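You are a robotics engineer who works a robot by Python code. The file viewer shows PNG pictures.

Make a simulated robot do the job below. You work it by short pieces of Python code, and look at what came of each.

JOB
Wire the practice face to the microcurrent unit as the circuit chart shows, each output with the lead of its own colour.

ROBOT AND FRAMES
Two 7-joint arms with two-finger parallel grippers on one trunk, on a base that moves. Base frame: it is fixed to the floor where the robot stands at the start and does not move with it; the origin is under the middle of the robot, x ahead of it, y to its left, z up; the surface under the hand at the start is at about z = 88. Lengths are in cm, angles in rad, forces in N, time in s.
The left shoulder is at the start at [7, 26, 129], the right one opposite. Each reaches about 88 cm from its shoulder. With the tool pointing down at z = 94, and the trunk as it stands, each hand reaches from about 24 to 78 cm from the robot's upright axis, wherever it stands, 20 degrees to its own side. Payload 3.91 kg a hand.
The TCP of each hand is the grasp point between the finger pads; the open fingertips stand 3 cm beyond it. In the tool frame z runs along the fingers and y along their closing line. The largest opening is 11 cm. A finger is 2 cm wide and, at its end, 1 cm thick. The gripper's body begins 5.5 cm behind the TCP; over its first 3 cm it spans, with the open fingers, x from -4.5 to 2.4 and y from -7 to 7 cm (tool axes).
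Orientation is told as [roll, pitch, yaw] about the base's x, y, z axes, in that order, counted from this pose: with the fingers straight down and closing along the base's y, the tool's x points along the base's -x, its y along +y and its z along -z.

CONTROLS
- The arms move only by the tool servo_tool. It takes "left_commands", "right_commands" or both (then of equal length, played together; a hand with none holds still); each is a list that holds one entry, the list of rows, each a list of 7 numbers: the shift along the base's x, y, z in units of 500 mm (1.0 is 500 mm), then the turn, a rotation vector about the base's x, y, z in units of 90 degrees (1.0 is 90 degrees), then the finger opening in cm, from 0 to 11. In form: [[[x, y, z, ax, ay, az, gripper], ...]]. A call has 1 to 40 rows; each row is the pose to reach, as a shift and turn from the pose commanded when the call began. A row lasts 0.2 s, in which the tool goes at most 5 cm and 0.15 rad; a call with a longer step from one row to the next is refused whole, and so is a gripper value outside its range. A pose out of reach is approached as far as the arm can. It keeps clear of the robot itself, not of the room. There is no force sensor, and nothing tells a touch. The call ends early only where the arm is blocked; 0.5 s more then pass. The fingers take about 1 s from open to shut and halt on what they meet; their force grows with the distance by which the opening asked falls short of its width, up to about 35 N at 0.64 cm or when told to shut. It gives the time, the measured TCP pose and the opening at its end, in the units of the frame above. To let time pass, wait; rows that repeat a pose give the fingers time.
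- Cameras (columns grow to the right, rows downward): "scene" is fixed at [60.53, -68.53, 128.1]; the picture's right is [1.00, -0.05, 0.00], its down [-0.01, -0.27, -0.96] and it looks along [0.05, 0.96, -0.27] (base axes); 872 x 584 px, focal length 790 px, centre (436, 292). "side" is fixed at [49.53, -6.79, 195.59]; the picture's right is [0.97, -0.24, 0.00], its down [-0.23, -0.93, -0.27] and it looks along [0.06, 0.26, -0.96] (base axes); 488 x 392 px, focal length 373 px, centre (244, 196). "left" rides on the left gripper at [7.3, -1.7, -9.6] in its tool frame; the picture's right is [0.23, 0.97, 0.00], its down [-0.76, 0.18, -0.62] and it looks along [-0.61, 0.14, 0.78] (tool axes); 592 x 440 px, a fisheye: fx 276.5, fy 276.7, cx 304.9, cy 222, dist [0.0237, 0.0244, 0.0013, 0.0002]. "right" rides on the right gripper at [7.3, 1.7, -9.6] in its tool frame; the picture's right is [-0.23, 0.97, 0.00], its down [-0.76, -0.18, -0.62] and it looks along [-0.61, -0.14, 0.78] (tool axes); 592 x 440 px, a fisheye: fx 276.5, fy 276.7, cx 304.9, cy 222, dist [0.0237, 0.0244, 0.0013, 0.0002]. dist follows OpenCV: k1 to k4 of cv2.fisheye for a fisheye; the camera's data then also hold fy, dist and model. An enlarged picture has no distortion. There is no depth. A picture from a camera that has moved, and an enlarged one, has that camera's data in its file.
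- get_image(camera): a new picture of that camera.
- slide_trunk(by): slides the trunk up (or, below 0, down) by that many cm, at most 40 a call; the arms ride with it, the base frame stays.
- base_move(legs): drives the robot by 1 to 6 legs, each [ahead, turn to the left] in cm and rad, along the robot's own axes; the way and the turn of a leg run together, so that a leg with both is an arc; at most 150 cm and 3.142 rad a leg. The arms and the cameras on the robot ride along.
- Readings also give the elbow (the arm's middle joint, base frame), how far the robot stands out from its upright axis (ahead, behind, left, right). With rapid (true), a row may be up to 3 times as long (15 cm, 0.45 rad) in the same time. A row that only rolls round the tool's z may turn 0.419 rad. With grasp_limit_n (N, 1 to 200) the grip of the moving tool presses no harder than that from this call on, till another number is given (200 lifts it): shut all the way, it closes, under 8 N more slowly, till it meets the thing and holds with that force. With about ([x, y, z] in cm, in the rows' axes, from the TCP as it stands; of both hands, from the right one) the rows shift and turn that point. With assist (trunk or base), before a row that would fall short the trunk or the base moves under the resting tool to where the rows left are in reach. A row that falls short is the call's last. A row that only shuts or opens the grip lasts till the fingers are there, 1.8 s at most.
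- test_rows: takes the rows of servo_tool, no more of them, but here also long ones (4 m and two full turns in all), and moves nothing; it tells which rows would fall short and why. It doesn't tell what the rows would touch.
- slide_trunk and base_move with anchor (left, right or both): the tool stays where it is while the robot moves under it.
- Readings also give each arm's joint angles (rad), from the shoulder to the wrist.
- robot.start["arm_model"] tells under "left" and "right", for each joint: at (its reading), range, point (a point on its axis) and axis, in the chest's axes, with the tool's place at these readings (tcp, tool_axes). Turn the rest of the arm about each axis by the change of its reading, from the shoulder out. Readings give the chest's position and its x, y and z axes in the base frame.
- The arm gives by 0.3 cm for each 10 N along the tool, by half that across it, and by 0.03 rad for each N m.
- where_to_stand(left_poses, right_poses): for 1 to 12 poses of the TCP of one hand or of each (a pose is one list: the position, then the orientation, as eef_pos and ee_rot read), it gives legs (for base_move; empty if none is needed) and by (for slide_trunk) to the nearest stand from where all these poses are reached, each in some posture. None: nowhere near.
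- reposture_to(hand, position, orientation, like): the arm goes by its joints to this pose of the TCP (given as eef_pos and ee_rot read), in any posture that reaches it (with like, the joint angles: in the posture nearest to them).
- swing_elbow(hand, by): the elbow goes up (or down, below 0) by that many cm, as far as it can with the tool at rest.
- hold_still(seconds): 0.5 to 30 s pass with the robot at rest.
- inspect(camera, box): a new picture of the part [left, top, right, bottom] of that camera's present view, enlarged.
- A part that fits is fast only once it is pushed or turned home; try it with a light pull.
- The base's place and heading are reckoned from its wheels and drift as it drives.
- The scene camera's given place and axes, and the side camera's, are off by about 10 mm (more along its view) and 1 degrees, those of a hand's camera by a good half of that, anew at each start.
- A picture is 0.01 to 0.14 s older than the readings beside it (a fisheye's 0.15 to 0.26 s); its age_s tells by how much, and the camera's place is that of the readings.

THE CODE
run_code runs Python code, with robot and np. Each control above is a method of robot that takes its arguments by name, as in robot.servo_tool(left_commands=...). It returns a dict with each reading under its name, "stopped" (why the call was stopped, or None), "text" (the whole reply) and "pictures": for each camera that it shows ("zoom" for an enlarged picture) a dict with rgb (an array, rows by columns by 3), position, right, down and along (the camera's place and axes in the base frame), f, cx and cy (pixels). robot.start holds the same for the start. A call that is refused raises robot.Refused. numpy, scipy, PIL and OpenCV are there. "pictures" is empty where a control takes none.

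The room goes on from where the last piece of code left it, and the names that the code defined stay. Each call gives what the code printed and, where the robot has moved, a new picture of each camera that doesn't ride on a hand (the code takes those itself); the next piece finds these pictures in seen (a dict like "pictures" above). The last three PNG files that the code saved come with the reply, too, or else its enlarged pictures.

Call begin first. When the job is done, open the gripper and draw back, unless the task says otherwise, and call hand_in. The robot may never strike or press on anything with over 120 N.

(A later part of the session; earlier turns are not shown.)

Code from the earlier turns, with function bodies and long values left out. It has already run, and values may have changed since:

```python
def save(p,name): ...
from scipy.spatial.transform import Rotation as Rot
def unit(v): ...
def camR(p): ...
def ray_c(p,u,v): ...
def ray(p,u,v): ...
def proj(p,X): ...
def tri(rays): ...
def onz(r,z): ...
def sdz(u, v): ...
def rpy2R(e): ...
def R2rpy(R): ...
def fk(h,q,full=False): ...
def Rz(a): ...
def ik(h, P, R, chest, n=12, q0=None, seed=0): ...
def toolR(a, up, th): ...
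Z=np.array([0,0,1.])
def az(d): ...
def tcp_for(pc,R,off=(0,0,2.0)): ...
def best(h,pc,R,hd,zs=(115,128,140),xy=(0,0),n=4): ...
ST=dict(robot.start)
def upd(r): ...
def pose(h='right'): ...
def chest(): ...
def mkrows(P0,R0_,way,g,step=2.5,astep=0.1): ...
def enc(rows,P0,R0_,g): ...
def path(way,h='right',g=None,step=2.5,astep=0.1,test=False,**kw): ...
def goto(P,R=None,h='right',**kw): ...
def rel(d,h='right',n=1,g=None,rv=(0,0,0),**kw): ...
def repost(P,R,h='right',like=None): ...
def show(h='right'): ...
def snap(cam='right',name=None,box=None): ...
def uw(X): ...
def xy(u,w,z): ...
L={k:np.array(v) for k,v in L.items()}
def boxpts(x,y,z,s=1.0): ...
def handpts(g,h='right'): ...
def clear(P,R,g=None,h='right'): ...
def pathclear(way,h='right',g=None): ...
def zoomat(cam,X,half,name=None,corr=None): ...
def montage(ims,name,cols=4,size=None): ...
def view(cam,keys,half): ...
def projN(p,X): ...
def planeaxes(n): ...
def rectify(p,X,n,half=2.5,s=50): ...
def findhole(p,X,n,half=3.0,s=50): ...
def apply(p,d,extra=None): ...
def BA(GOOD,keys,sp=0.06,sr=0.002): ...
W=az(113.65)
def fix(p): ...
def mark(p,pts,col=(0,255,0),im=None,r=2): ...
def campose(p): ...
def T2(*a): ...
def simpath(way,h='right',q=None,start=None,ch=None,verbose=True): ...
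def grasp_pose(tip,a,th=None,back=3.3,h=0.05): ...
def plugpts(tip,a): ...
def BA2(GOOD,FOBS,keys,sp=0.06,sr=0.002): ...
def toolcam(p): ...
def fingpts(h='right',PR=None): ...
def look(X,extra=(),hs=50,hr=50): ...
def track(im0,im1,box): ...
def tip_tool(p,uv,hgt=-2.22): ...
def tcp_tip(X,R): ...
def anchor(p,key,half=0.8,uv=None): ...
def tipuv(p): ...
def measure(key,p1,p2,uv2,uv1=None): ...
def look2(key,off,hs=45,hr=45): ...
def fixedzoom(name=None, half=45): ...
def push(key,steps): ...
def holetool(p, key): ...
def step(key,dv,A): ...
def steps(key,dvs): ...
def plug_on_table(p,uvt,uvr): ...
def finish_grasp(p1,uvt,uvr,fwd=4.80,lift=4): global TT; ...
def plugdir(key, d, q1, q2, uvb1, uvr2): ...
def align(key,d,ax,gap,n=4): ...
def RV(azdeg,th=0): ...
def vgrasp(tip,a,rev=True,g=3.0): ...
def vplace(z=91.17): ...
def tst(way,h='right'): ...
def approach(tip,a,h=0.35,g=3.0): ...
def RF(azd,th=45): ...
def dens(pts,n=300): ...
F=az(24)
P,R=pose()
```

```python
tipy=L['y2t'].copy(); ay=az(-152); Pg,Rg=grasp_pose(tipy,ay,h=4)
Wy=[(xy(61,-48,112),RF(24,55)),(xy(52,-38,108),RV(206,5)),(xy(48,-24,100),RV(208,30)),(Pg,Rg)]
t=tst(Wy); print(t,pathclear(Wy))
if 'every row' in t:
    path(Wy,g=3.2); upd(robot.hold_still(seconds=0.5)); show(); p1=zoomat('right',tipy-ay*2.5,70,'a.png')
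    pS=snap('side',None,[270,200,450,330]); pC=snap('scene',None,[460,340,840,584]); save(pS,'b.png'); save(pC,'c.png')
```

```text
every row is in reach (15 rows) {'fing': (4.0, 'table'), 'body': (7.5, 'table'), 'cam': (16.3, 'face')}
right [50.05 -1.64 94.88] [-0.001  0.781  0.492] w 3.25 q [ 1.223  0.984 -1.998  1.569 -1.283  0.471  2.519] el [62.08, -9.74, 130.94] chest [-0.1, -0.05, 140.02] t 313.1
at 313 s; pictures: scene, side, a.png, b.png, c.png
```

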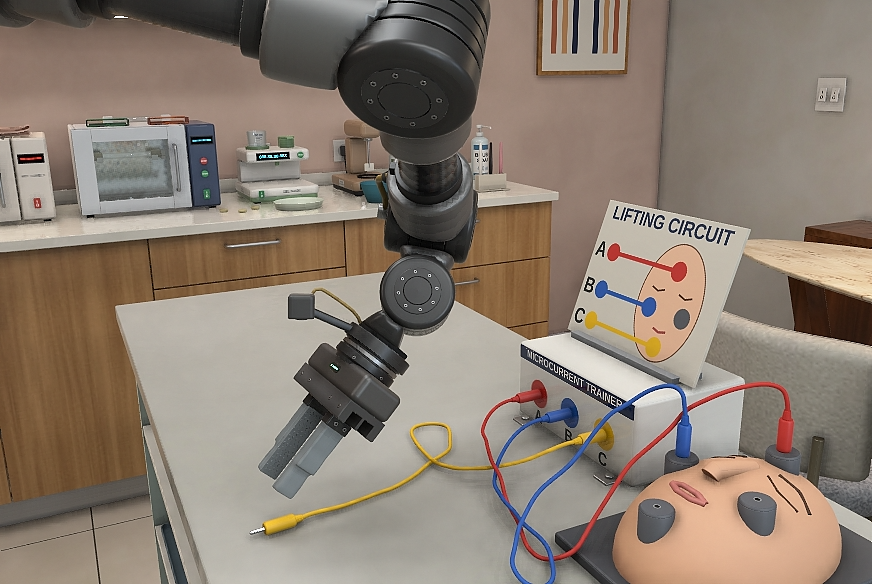

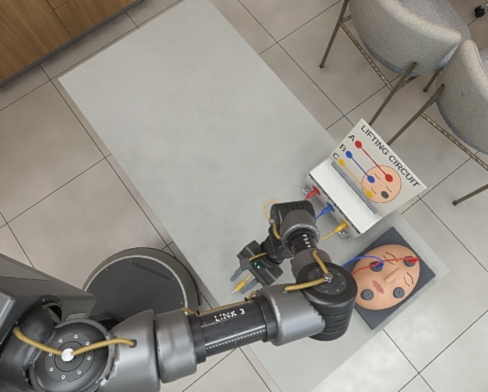

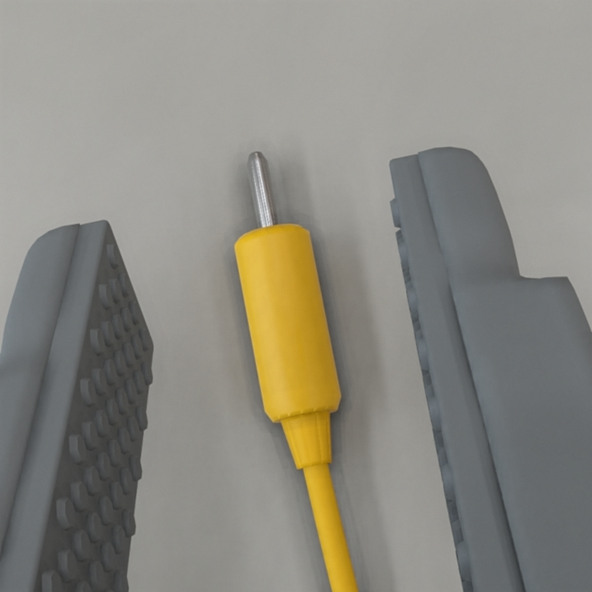

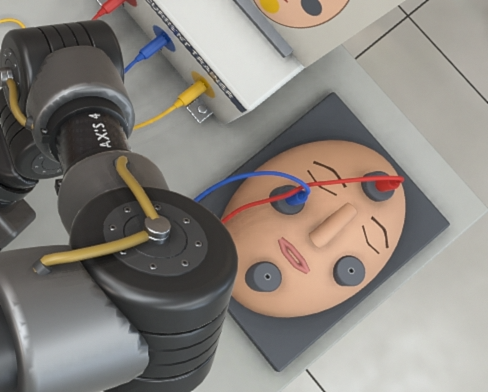

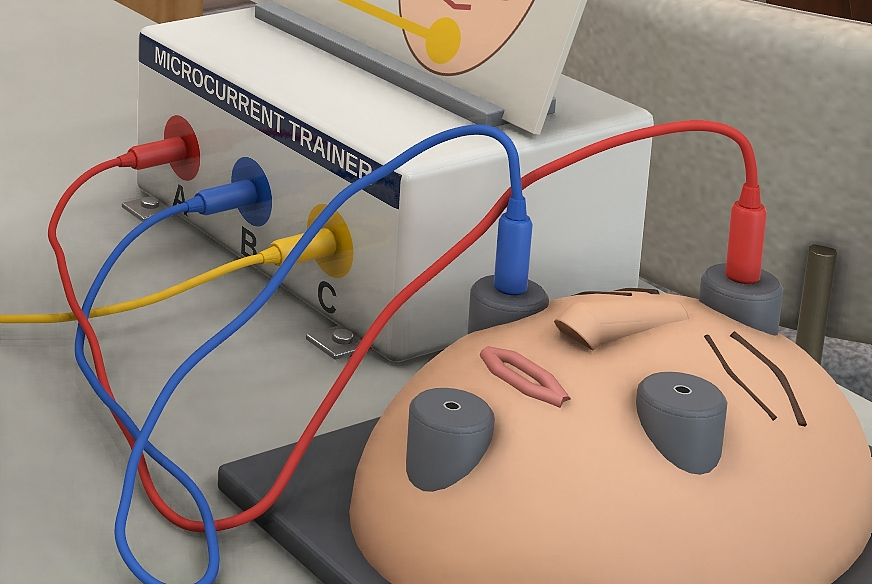

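```python
tip,a=plug_on_table(p1,(255,152),(314,465))
p1,p2=approach(tip,a)
```

```text
tip [46.026 -4.332 88.62 ] len 5.144540102589672 az -150.94585341280055
right [50.36 -1.94 91.14] [0.    0.786 0.508] w 3.0 q [ 1.148  0.916 -2.019  1.433 -1.241  0.478  2.44 ] el [61.08, -7.77, 128.49] chest [-0.09, -0.05, 140.02] t 315.6
at 316 s; pictures: scene, side, a.png, b.png
```

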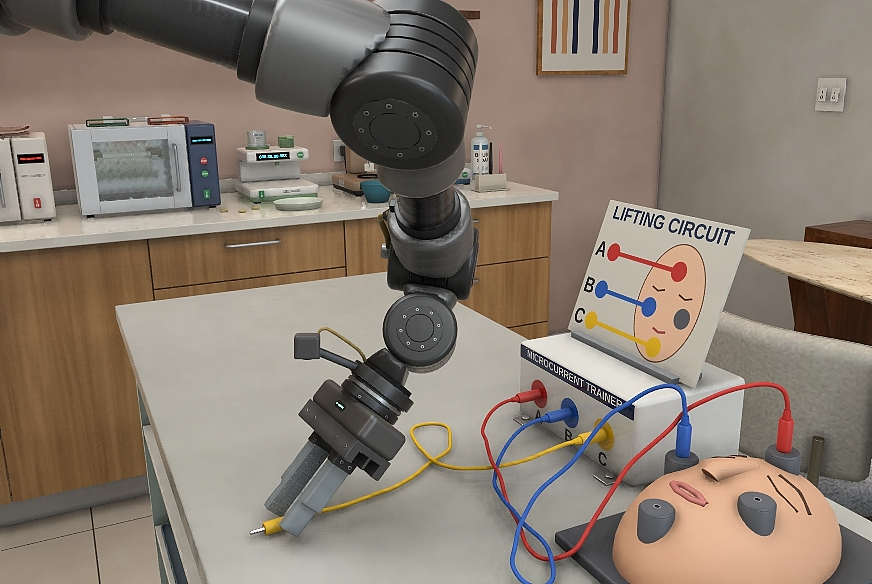

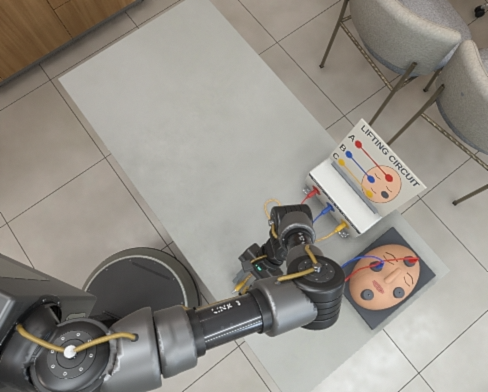

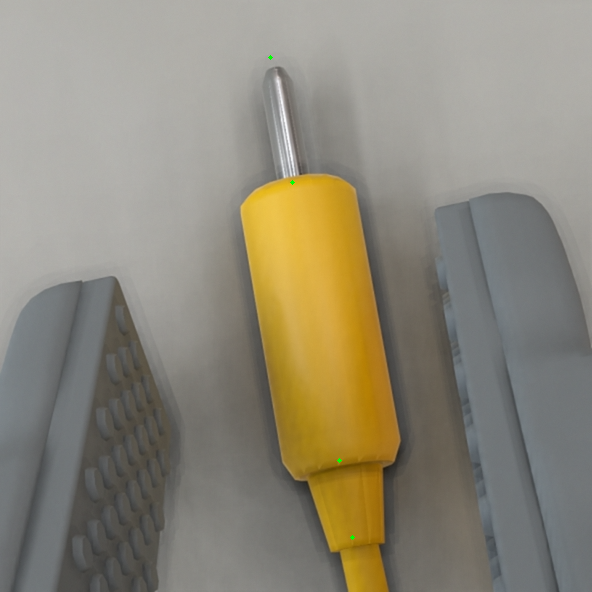

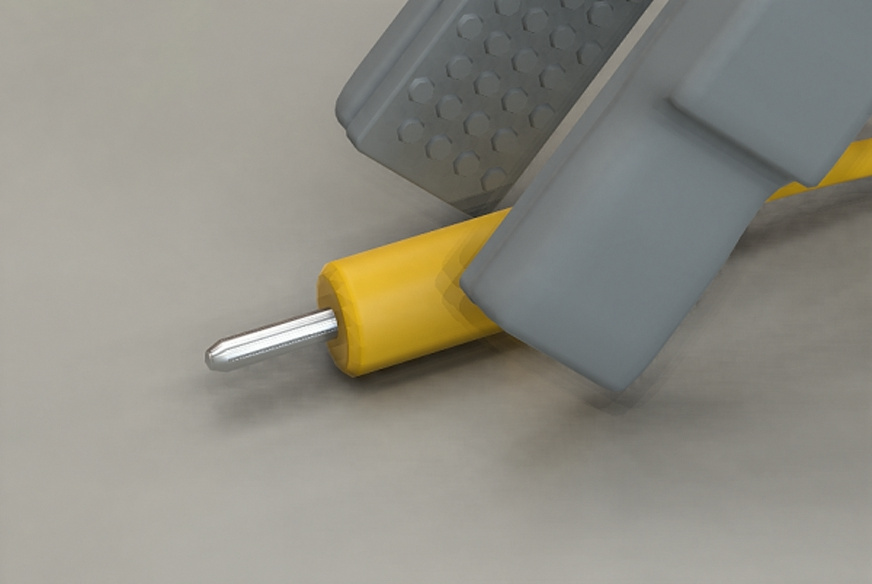

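```python
p3=finish_grasp(p1,(274,67),(358,548))
RC=RF(26)
Wf=[(xy(47,-26,100),RV(208,30)),(xy(50,-42,105),RV(206,0)),(xy(60,-47,107),RF(26,55)),(tcp_tip(L['chin']+Z*2.2,RC),RC)]
t=tst(Wf); print(t,pathclear(Wf,g=1.1))
if 'every row' in t and ST['right_gripper_width']>0.8:
    path(Wf[:3]); show(); p1=snap('right','a.png')
```

```text
z 91.14 91.23174085246038 len 5.189480268536129 tip fwd 5.038173830788505 lat 0.20089234979660456 yaw -0.152784520671553
move [-0.306  0.06  -0.326] [0.    0.    0.003]
right [50.01 -1.81 90.86] [0.    0.786 0.508] w 1.05 q [ 1.138  0.911 -2.014  1.435 -1.234  0.473  2.447] el [61.07, -7.73, 128.45] chest [-0.09, -0.05, 140.02] t 318.1
right [50.15 -1.75 94.97] [0.    0.786 0.508] w 1.03 q [ 1.211  0.983 -1.976  1.567 -1.307  0.461  2.501] el [61.89, -9.47, 130.72] chest [-0.1, -0.07, 140.02] t 319.4
every row is in reach (15 rows) {'fing': (2.5, 'face'), 'body': (7.7, 'face'), 'cam': (10.2, 'face')}
right [ 73.8  -19.15 106.95] [-0.001 -0.609  0.456] w 1.03 q [ 1.665  2.054 -2.033  1.909 -0.618 -0.325  1.747] el [44.73, -42.1, 137.07] chest [0.02, 0.03, 139.86] t 323.3
at 323 s; pictures: scene, side, c.png, a.png
```

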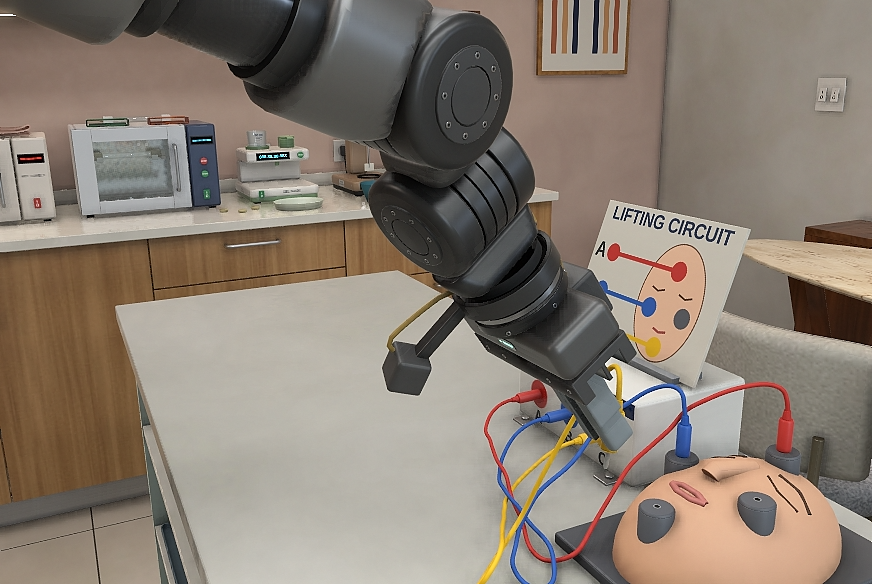

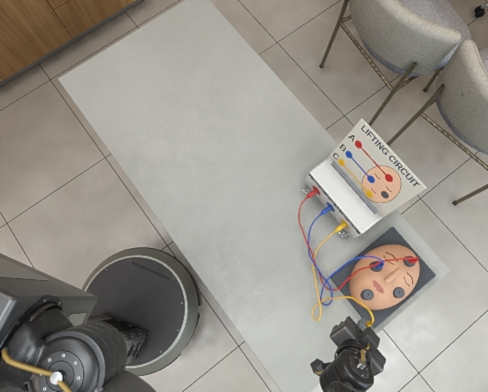

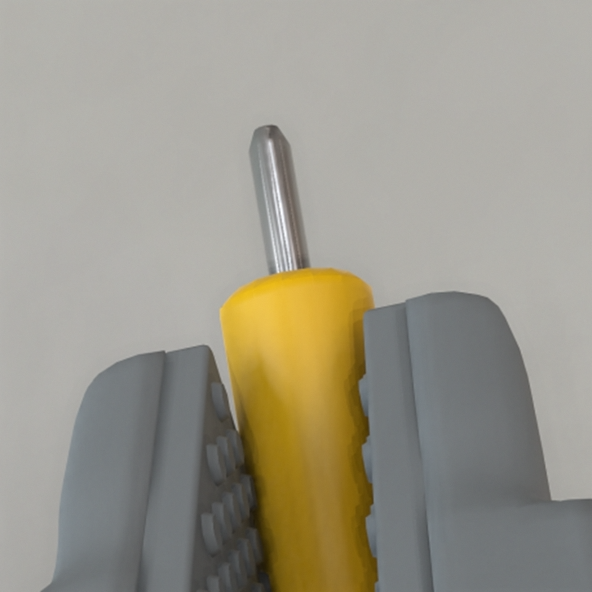

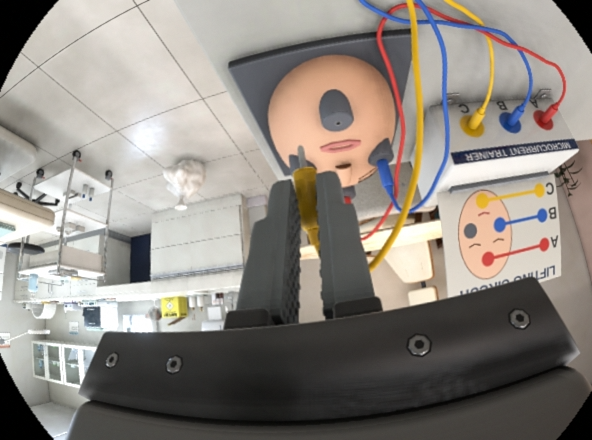

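```python
TT=tip_tool(p3,(265,126),-2.28); print(TT)
Wf=[(tcp_tip(L['chin']+Z*2.0,RC),RC)]
t=tst(Wf); print(t)
if 'every row' in t:
    path(Wf,step=1.2); upd(robot.hold_still(seconds=0.5)); show()
    p1,p2=look2('chin',Z*3.5,hs=80,hr=80)
```

```text
[1.747 0.005 4.972]
every row is in reach (3 rows)
right [ 78.63 -13.91 101.91] [-0.003 -0.786  0.455] w 1.03 q [ 1.85   1.859 -2.512  1.751 -0.12  -0.389  1.689] el [50.36, -37.52, 134.99] chest [0.02, 0.07, 139.88] t 326.0
pred tip 271.4011640421192 206.72510035208734
at 326 s; pictures: scene, side, a.png, b.png
```

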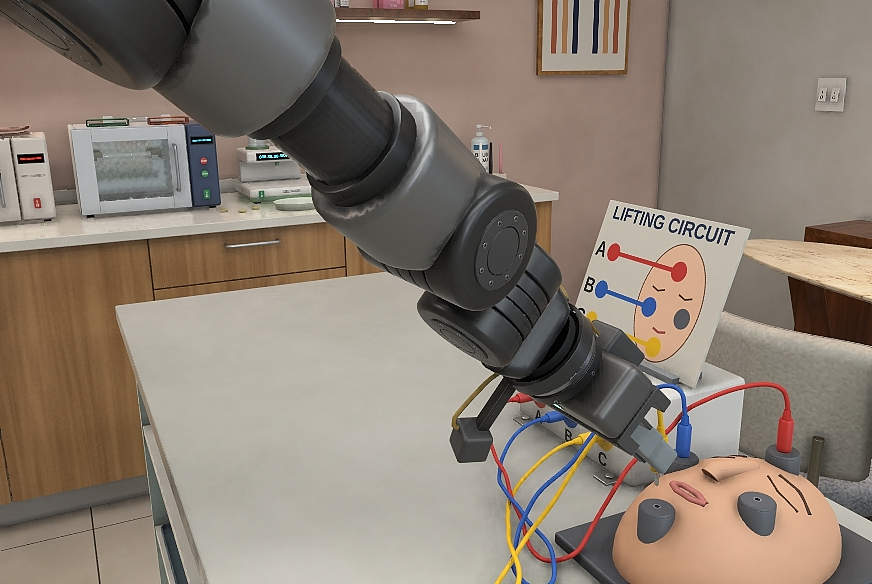

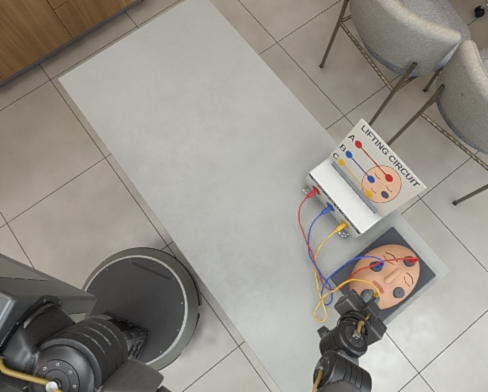

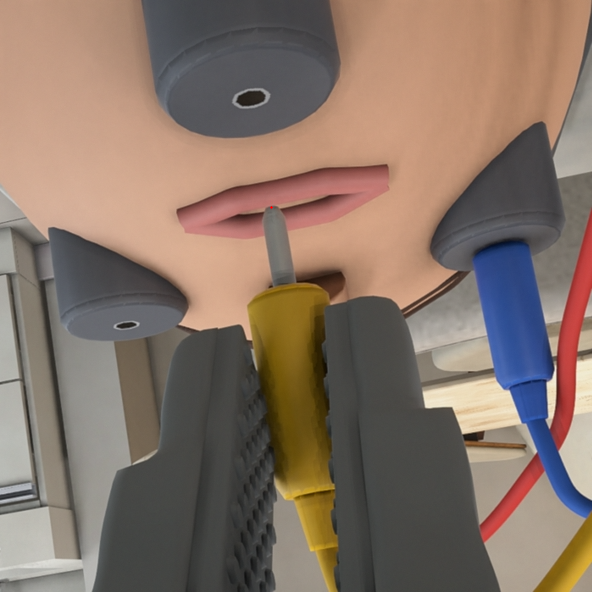

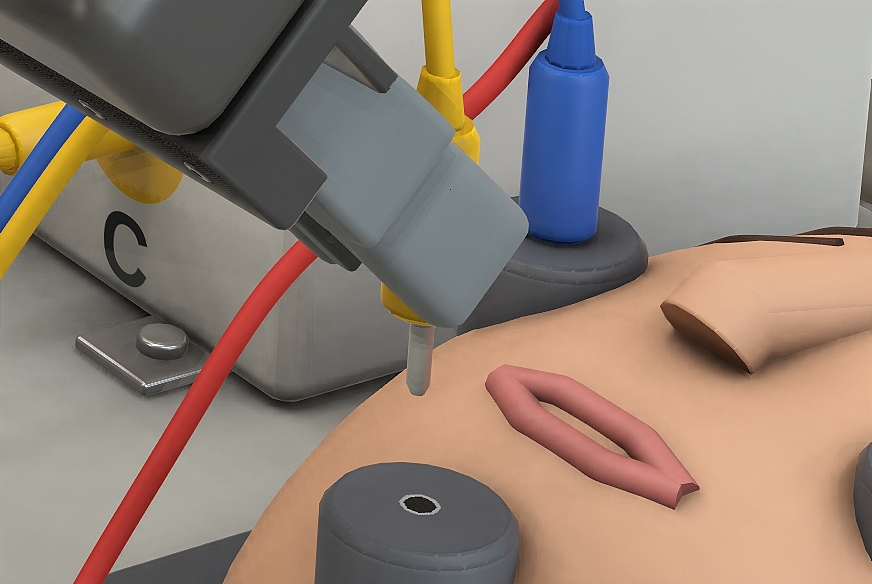

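```python
d,q1,q2=measure('chin',p1,p2,(418,393),(272,207))
ax=plugdir('chin',d,q1,q2,(327,548),(440,72))
align('chin',d,ax,0.4)
p1,p2=look2('chin',Z*2.2,hs=70,hr=60)
```

```text
hole in right [250.6  98.1] score 0.85 shift [-0.01   0.221  0.113]
  hole in scene [419.5 504.3] score 0.96 shift [ 0.003 -0.002 -0.003]
  tip px [272 207] tip-hole (u,w,z) [-0.122  0.058  1.848] resid [0.001 0.001]
  axis (u,w,z) [ 0.004  0.006 -1.   ] len 5.1897665289011865
turn deg [-0.402  0.105  0.   ] move [ 0.144 -0.031 -1.437]
right [ 78.87 -13.7  100.48] [-0.003 -0.787  0.456] w 1.03 q [ 1.758  1.768 -2.58   1.707  0.024 -0.377  1.756] el [52.56, -35.74, 136.56] chest [0.08, 0.02, 140.3] t 327.9
pred tip 273.11615650362853 156.4129521915434
at 328 s; pictures: scene, side, a.png, b.png
```

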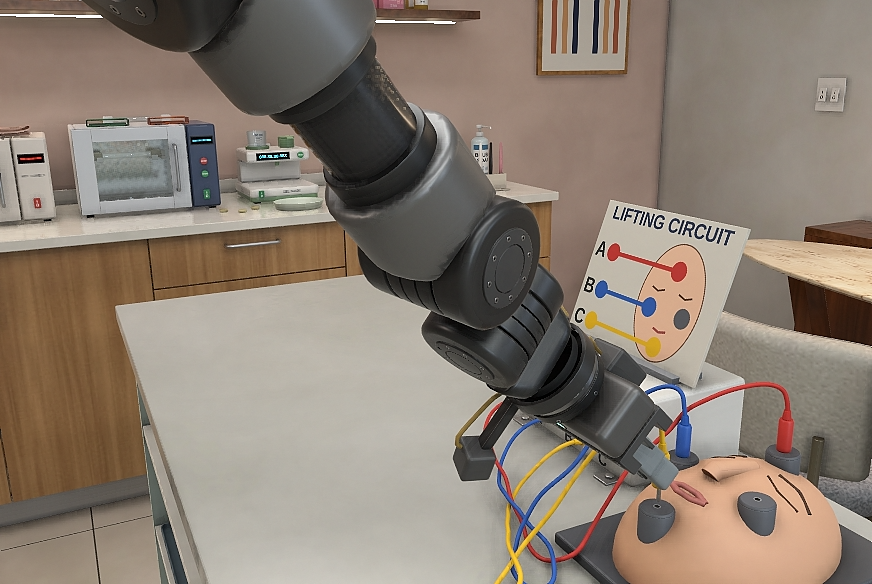

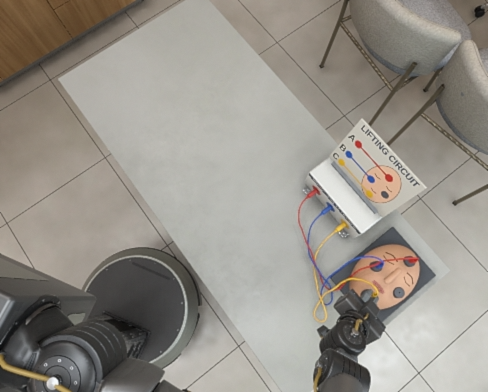

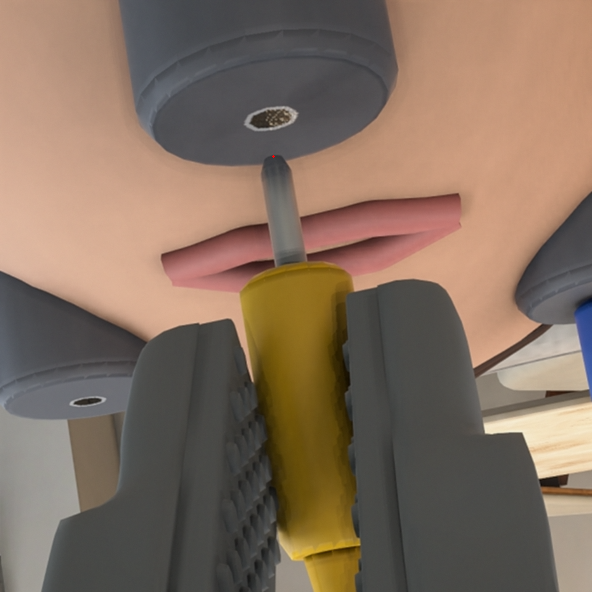

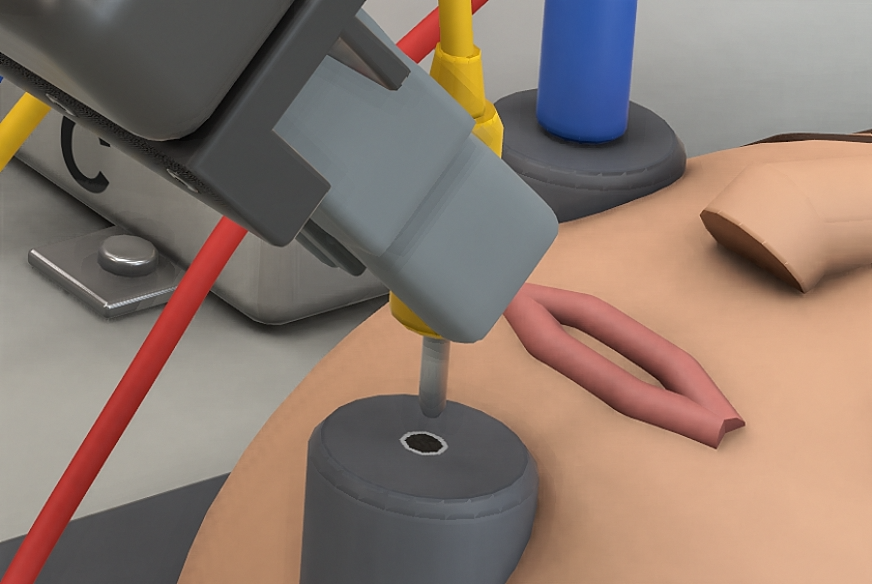

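```python
rel(Z*2.0,n=3)
upd(robot.swing_elbow(hand='right',by=-4.0)); show()
```

```text
right [ 78.72 -13.72 102.37] [-0.008 -0.786  0.457] w 1.03 q [ 1.939  1.901 -2.513  1.752 -0.199 -0.396  1.653] el [49.52, -38.06, 133.99] chest [-0.01, -0.03, 140.06] t 330.2
at 330 s; pictures: scene, side
```

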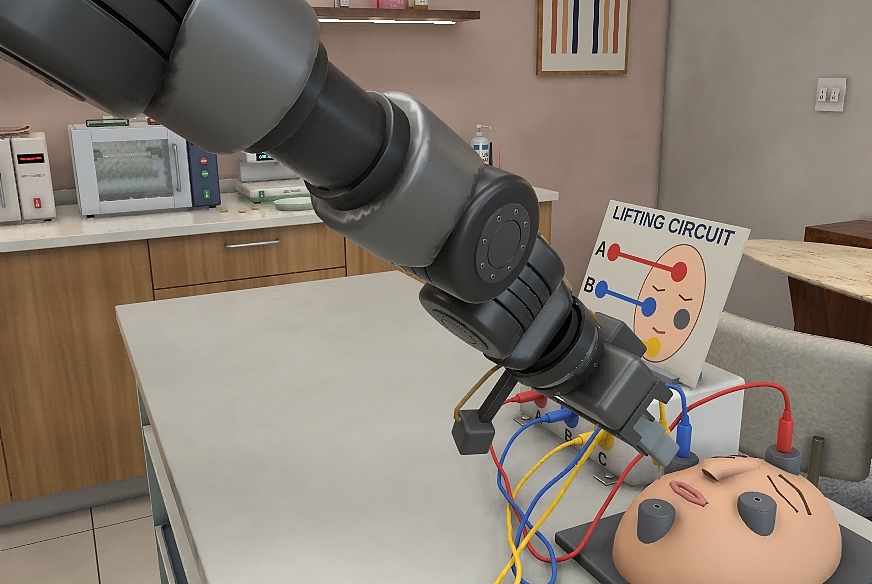

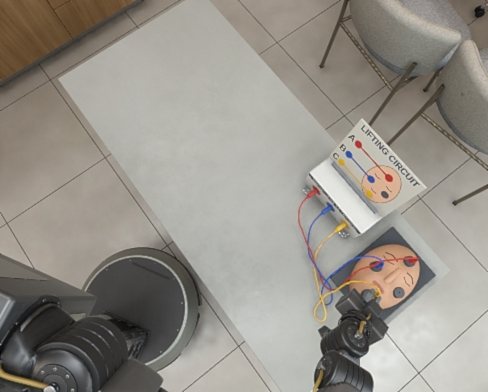

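```python
def selfmotion(q,sgn,n=14,h='right'):
    q=np.array(q,float); P0,R0_=fk(h,q); C=Rz(chest()[3]); prev=None
    for k in range(n):
        p,r,pts,axs=fk(h,q,True); J=np.r_[np.cross(axs,p-pts).T/30,axs.T]; v=np.linalg.svd(J)[2][-1]
        v=v*np.sign(v[0])*sgn if prev is None else v*np.sign(v@prev); prev=v; q=q+0.2*v
        for it in range(4):
            p,r,pts,axs=fk(h,q,True); J=np.r_[np.cross(axs,p-pts).T/30,axs.T]
            q=q+np.linalg.pinv(J)@np.r_[(P0-p)/30,Rot.from_matrix(R0_@r.T).as_rotvec()]
        print(q,C@pts[3]+chest()[:3])
selfmotion(ST['right_joint angles'],1,6); print(); selfmotion(ST['right_joint angles'],-1,14)
```

```text
[ 2.077  1.972 -2.53   1.749 -0.297 -0.408  1.584] [ 48.062 -38.671 131.463]
[ 2.202  2.05  -2.52   1.744 -0.404 -0.426  1.508] [ 46.54  -38.866 128.669]
[ 2.316  2.131 -2.49   1.738 -0.514 -0.452  1.429] [ 45.077 -38.581 125.684]
[ 2.423  2.212 -2.446  1.729 -0.625 -0.484  1.348] [ 43.756 -37.782 122.65 ]
[ 2.525  2.29  -2.391  1.719 -0.734 -0.524  1.268] [ 42.635 -36.478 119.681]
[ 2.625  2.366 -2.328  1.708 -0.842 -0.571  1.187] [ 41.755 -34.703 116.877]

[ 1.79   1.842 -2.466  1.754 -0.115 -0.39   1.712] [ 50.816 -37.316 135.889]
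[ 1.633  1.797 -2.391  1.754 -0.047 -0.387  1.76 ] [ 51.862 -36.503 137.381]
[ 1.475  1.765 -2.295  1.755  0.007 -0.386  1.797] [ 52.681 -35.756 138.48 ]
[ 1.317  1.742 -2.187  1.754  0.049 -0.387  1.826] [ 53.327 -35.099 139.303]
[ 1.16   1.726 -2.072  1.754  0.083 -0.388  1.851] [ 53.853 -34.518 139.945]
[ 1.005  1.716 -1.951  1.754  0.112 -0.39   1.871] [ 54.299 -33.994 140.469]
[ 0.851  1.709 -1.828  1.753  0.139 -0.391  1.89 ] [ 54.692 -33.505 140.915]
[ 0.698  1.705 -1.704  1.753  0.163 -0.393  1.907] [ 55.054 -33.034 141.311]
[ 0.545  1.703 -1.578  1.752  0.186 -0.395  1.923] [ 55.399 -32.565 141.677]
[ 0.391  1.705 -1.453  1.752  0.21  -0.397  1.939] [ 55.741 -32.081 142.027]
[ 0.238  1.709 -1.328  1.751  0.234 -0.4    1.956] [ 56.092 -31.563 142.373]
[ 0.084  1.716 -1.205  1.75   0.26  -0.403  1.975] [ 56.466 -30.986 142.727]
[-0.071  1.727 -1.085  1.749  0.289 -0.407  1.995] [ 56.879 -30.319 143.098]
[-0.228  1.743 -0.97   1.748  0.323 -0.412  2.02 ] [ 57.354 -29.511 143.497]
at 330 s; pictures: none, as the robot has not moved
```

```python
upd(robot.swing_elbow(hand='right',by=6.0)); show()
rel(-Z*1.7,n=4); upd(robot.hold_still(seconds=0.7)); show()
p1,p2=look2('chin',Z*2.2,hs=70,hr=60)
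```

```text
right [ 78.72 -13.76 102.42] [-0.005 -0.786  0.455] w 1.03 q [ 1.365  1.745 -2.229  1.752  0.045 -0.386  1.819] el [53.1, -34.78, 139.38] chest [0.13, -0.02, 140.25] t 331.9
right [ 78.84 -13.78 100.78] [-0.006 -0.786  0.456] w 1.03 q [ 1.335  1.695 -2.286  1.712  0.126 -0.384  1.841] el [54.25, -33.72, 138.81] chest [0.01, -0.1, 140.43] t 333.9
pred tip 273.24400731505625 187.4037809717479
at 334 s; pictures: scene, side, a.png, b.png
```

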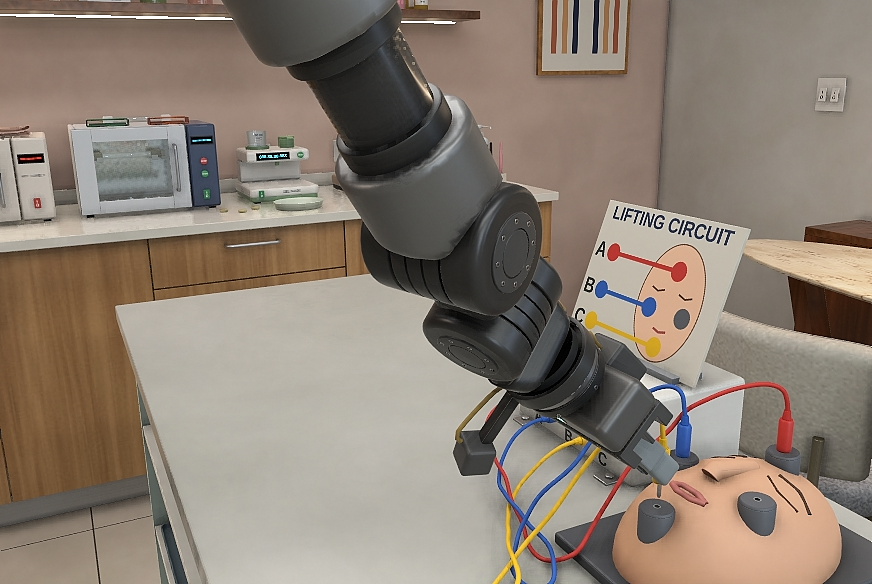

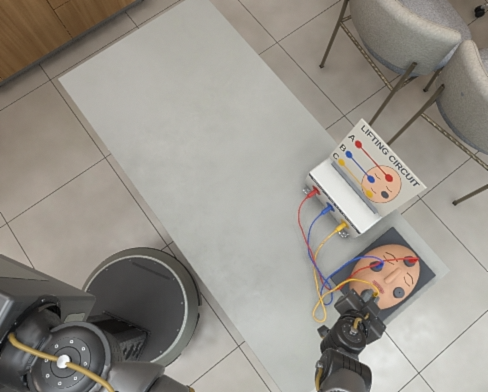

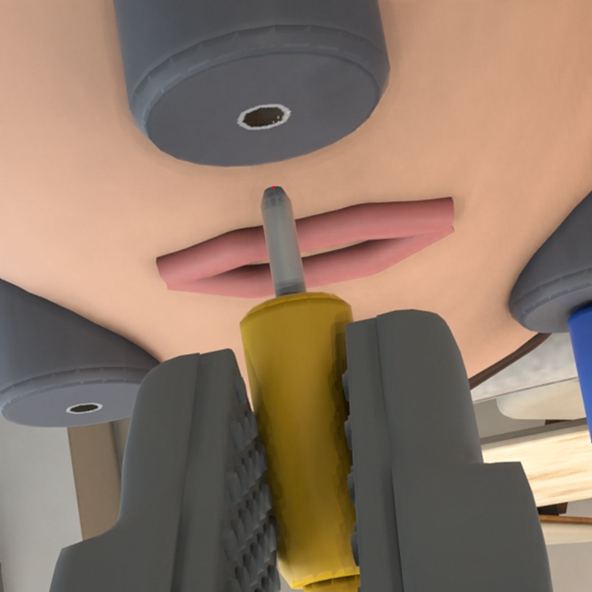

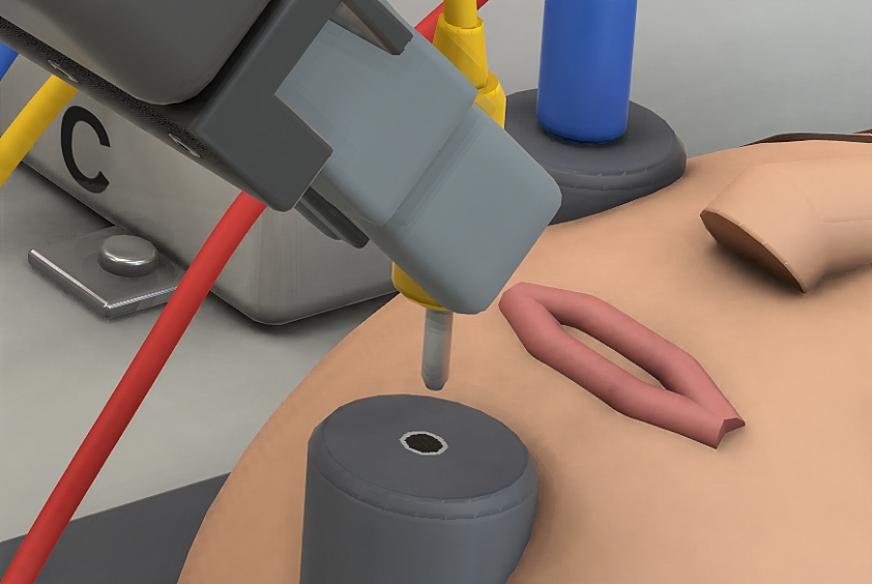

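```python
d,q1,q2=measure('chin',p1,p2,(434,387),(273,187))
lat=d-Z*d[2]; F=az(26)
steps('chin',[-lat*0.95-Z*(d[2]-0.1)])
```

```text
hole in right [263.2 116.7] score 0.81 shift [-0.024  0.143  0.05 ]
  hole in scene [423.4 442.7] score 0.92 shift [ 0.002 -0.002 -0.003]
  tip px [273 187] tip-hole (u,w,z) [ 0.09  -0.025  0.785] resid [0.011 0.011]
[-0.086  0.023 -0.685] tip-hole [-0.125 -0.127 -0.106] [-0.113  0.078 -0.016] rot [-0.006, -0.786, 0.456] w 1.03
at 336 s; pictures: scene, side, a.png, b.png
```

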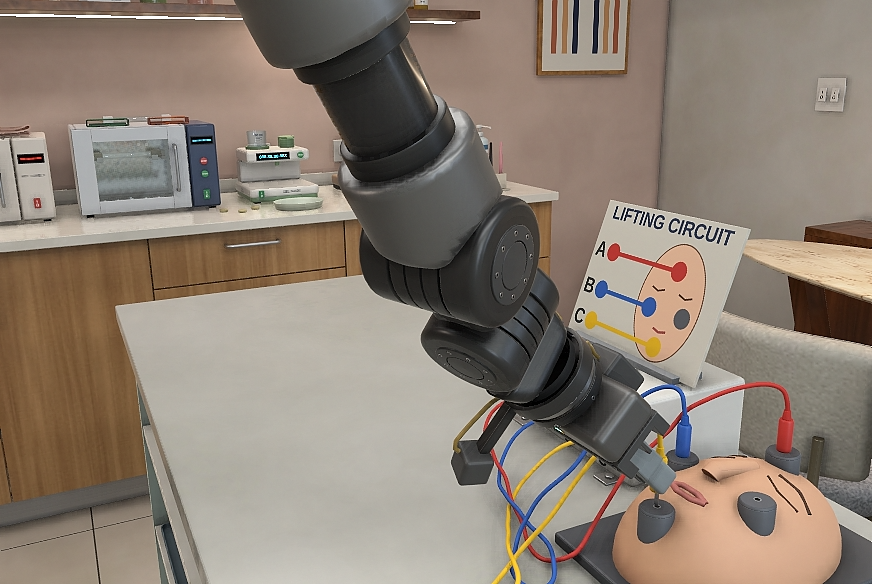

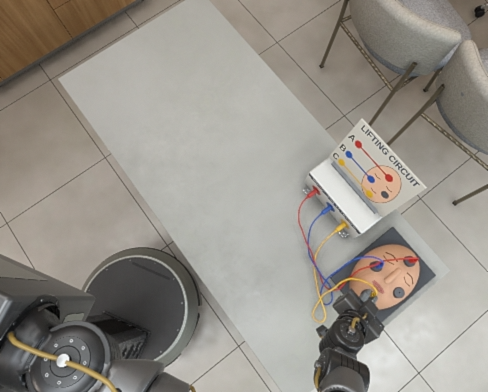

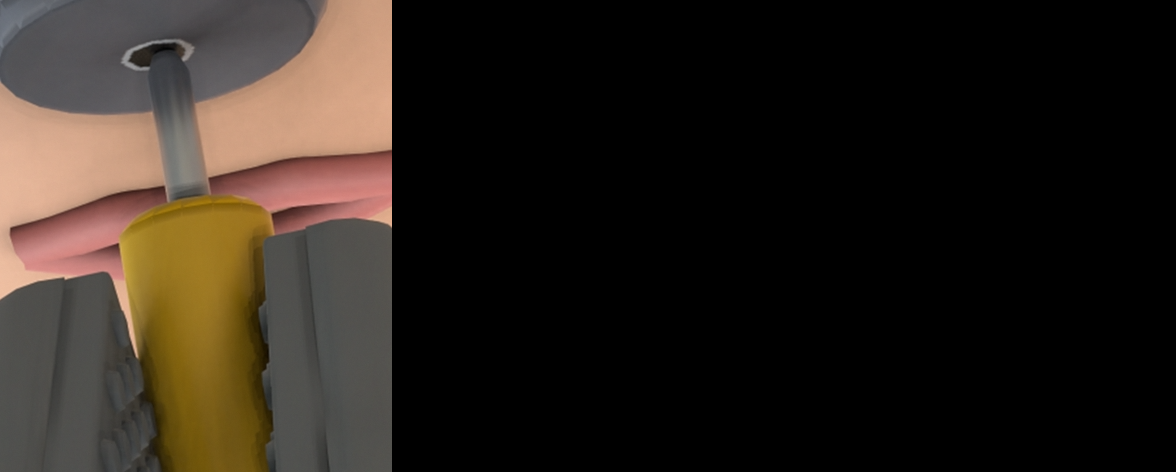

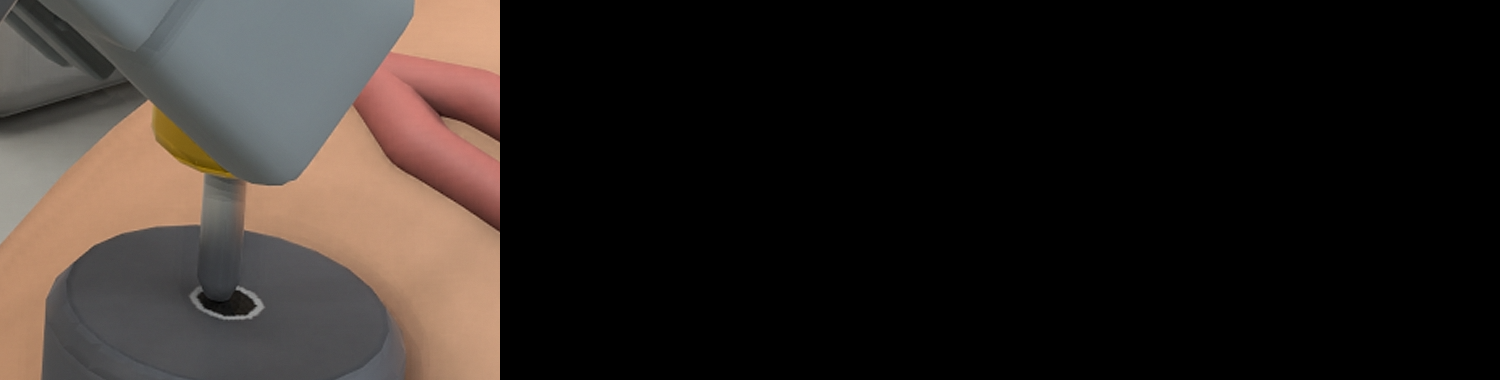

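```python
p1=fixedzoom(); p2=zoomat('scene',L['chin']+Z*1.0,45)
q1=anchor(p1,'chin',uv=(158+100,54+60)); q2=anchor(p2,'chin',uv=(227+200,302+100))
X,e=tri([ray(q1,167+100,51+60),ray(q2,217+200,298+100)]); d=X-L['chin']; print(uw(d),e)
lat=d-Z*d[2]
steps('chin',[-lat*0.85,-Z*0.4,-Z*0.5])
```

```text
hole in right [258 114] score 1.00 shift [-0.012  0.201  0.127]
  hole in scene [427 402] score 1.00 shift [-0.005  0.003  0.003]
[-0.039  0.079  0.007] [0.001 0.001]
[ 0.033 -0.067 -0.   ] tip-hole [ 0.047 -0.108 -0.01 ] [ 0.058  0.069 -0.086] rot [-0.006, -0.786, 0.456] w 1.03
[ 0.   0.  -0.4] tip-hole [-0.089 -0.079 -0.355] [-0.002  0.008 -0.236] rot [-0.006, -0.786, 0.456] w 1.03
[ 0.   0.  -0.5] tip-hole [-0.059 -0.135 -0.855] [ 0.001 -0.042 -0.782] rot [-0.007, -0.788, 0.454] w 1.03
at 340 s; pictures: scene, side, a.png, b.png
```

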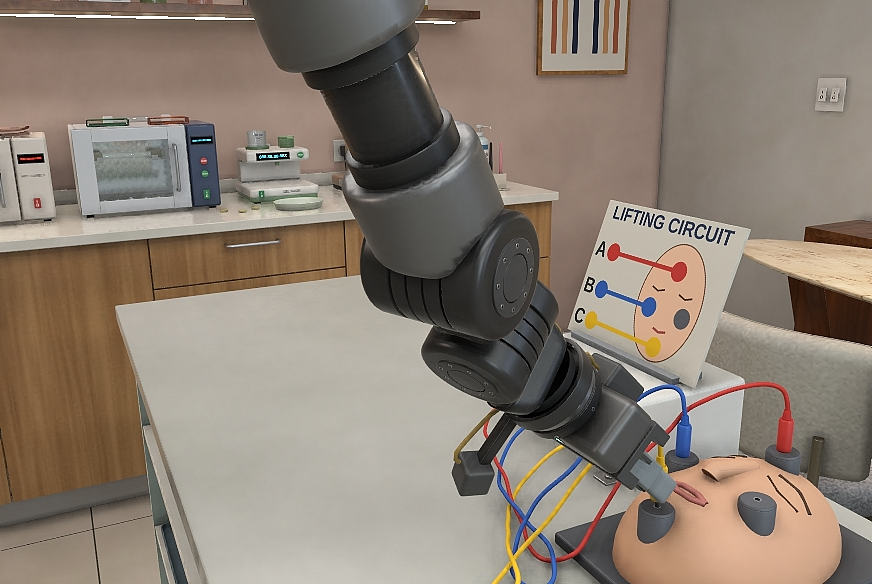

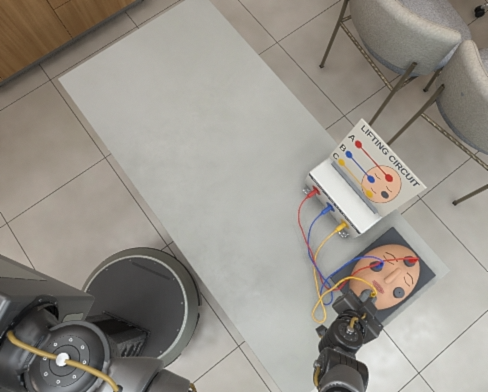

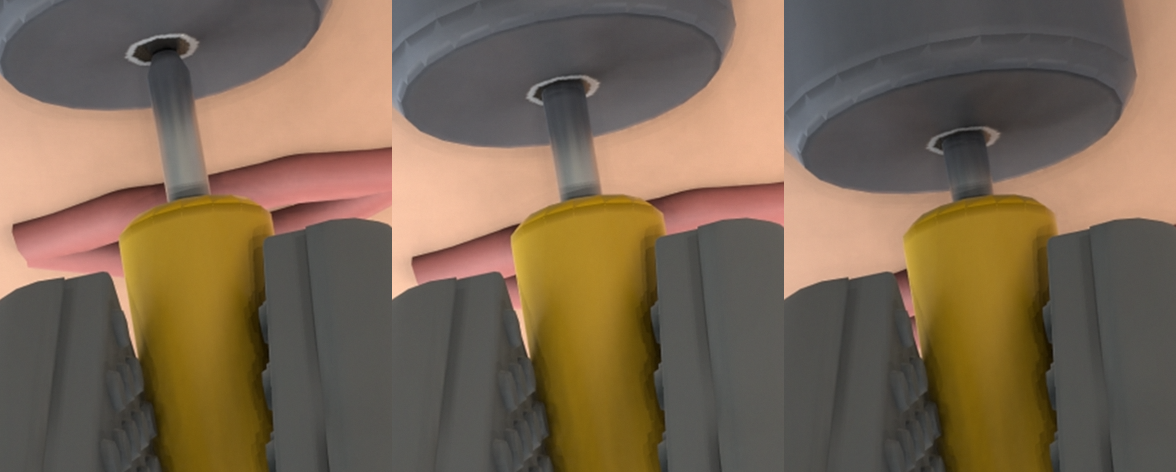

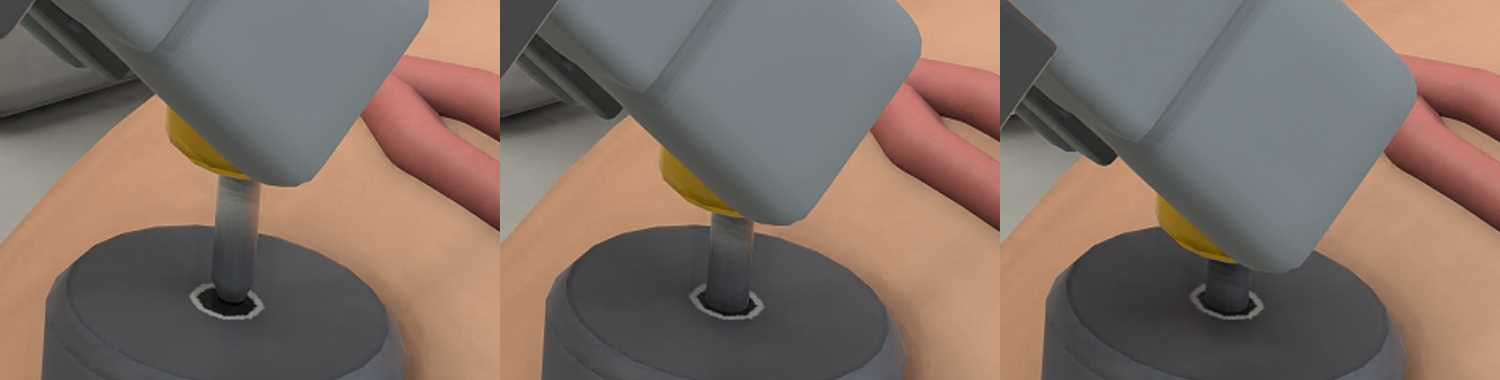

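```python
steps('chin',[-Z*0.38+F*0.03,-Z*0.3+F*0.05,-Z*0.27+F*0.04])
```

```text
[ 0.03   0.001 -0.38 ] tip-hole [-0.082 -0.152 -0.902] [-0.057 -0.033 -1.017] rot [-0.009, -0.79, 0.454] w 1.03
[ 0.05   0.002 -0.3  ] tip-hole [-0.156 -0.032 -1.251] [ 0.12   0.002 -1.345] rot [-0.007, -0.791, 0.455] w 1.03
[ 0.04   0.002 -0.27 ] tip-hole [ 0.02  -0.236 -1.451] [-0.039 -0.031 -1.332] rot [-0.008, -0.792, 0.454] w 1.03
at 344 s; pictures: scene, side, a.png, b.png
```

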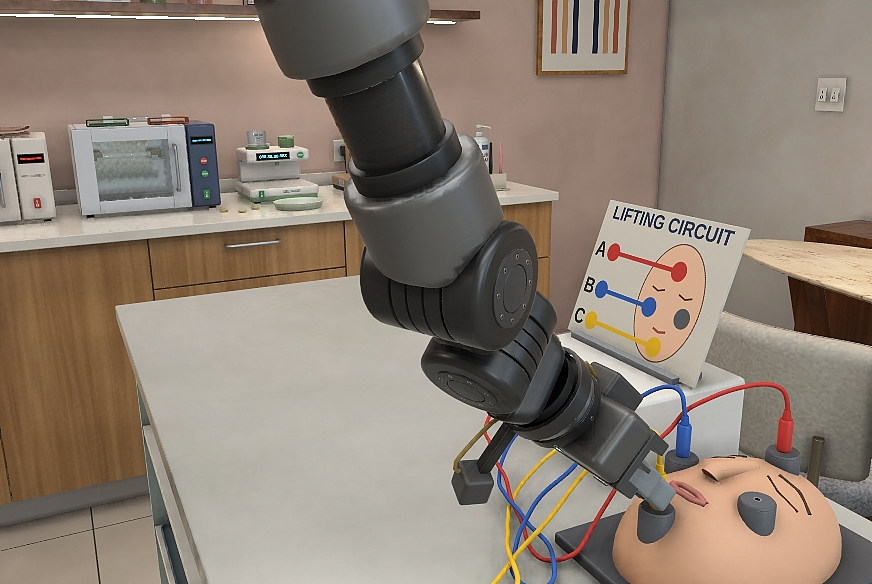

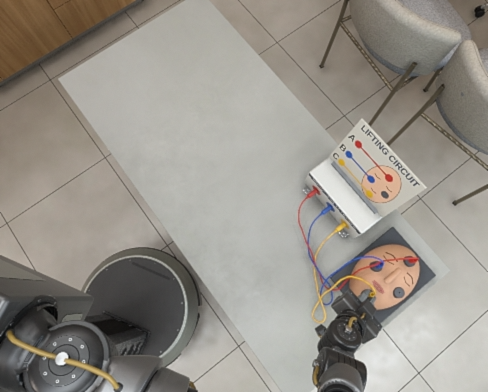

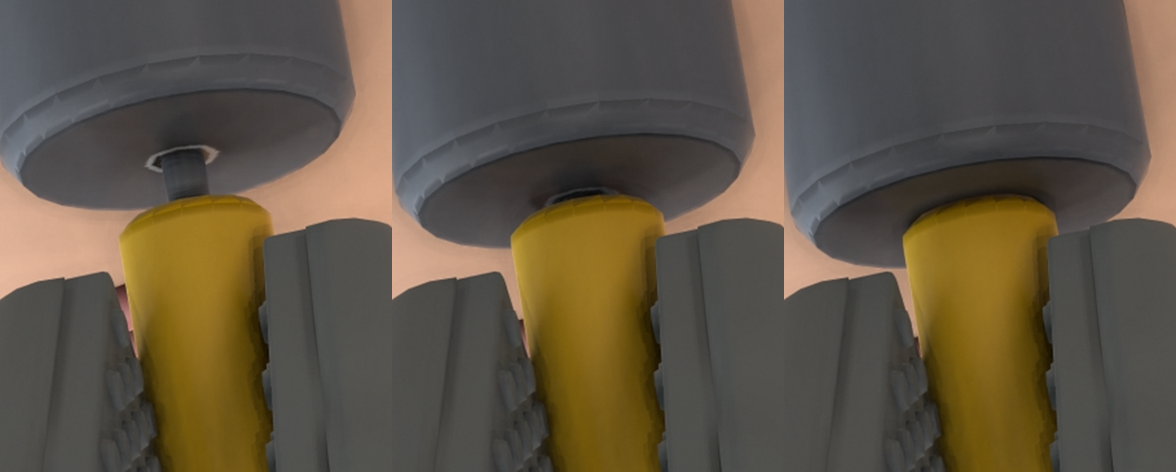

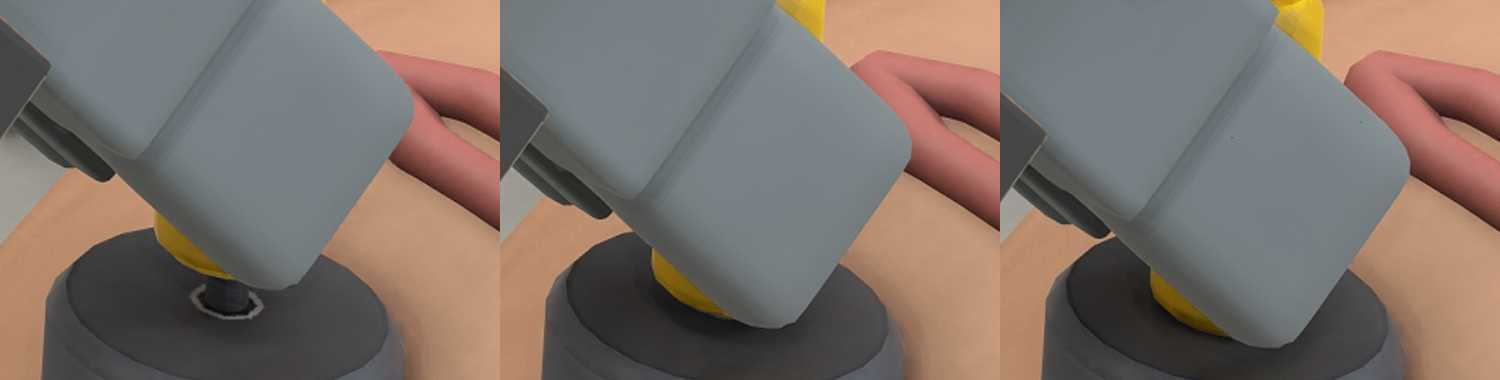

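```python
steps('chin',[-Z*0.14,Z*0.58-F*0.12,Z*0.12])
```

```text
[ 0.    0.   -0.14] tip-hole [ 0.039 -0.165 -1.455] [-0.042 -0.044 -1.333] rot [-0.01, -0.796, 0.453] w 1.03
[-0.12  -0.005  0.58 ] tip-hole [ 0.046 -0.159 -1.38 ] [-0.054 -0.034 -1.331] rot [-0.004, -0.784, 0.454] w 1.03
[0.   0.   0.12] tip-hole [-0.    -0.143 -1.542] [-0.063 -0.074 -1.407] rot [-0.003, -0.777, 0.454] w 1.03
at 348 s; pictures: scene, side, a.png, b.png
```

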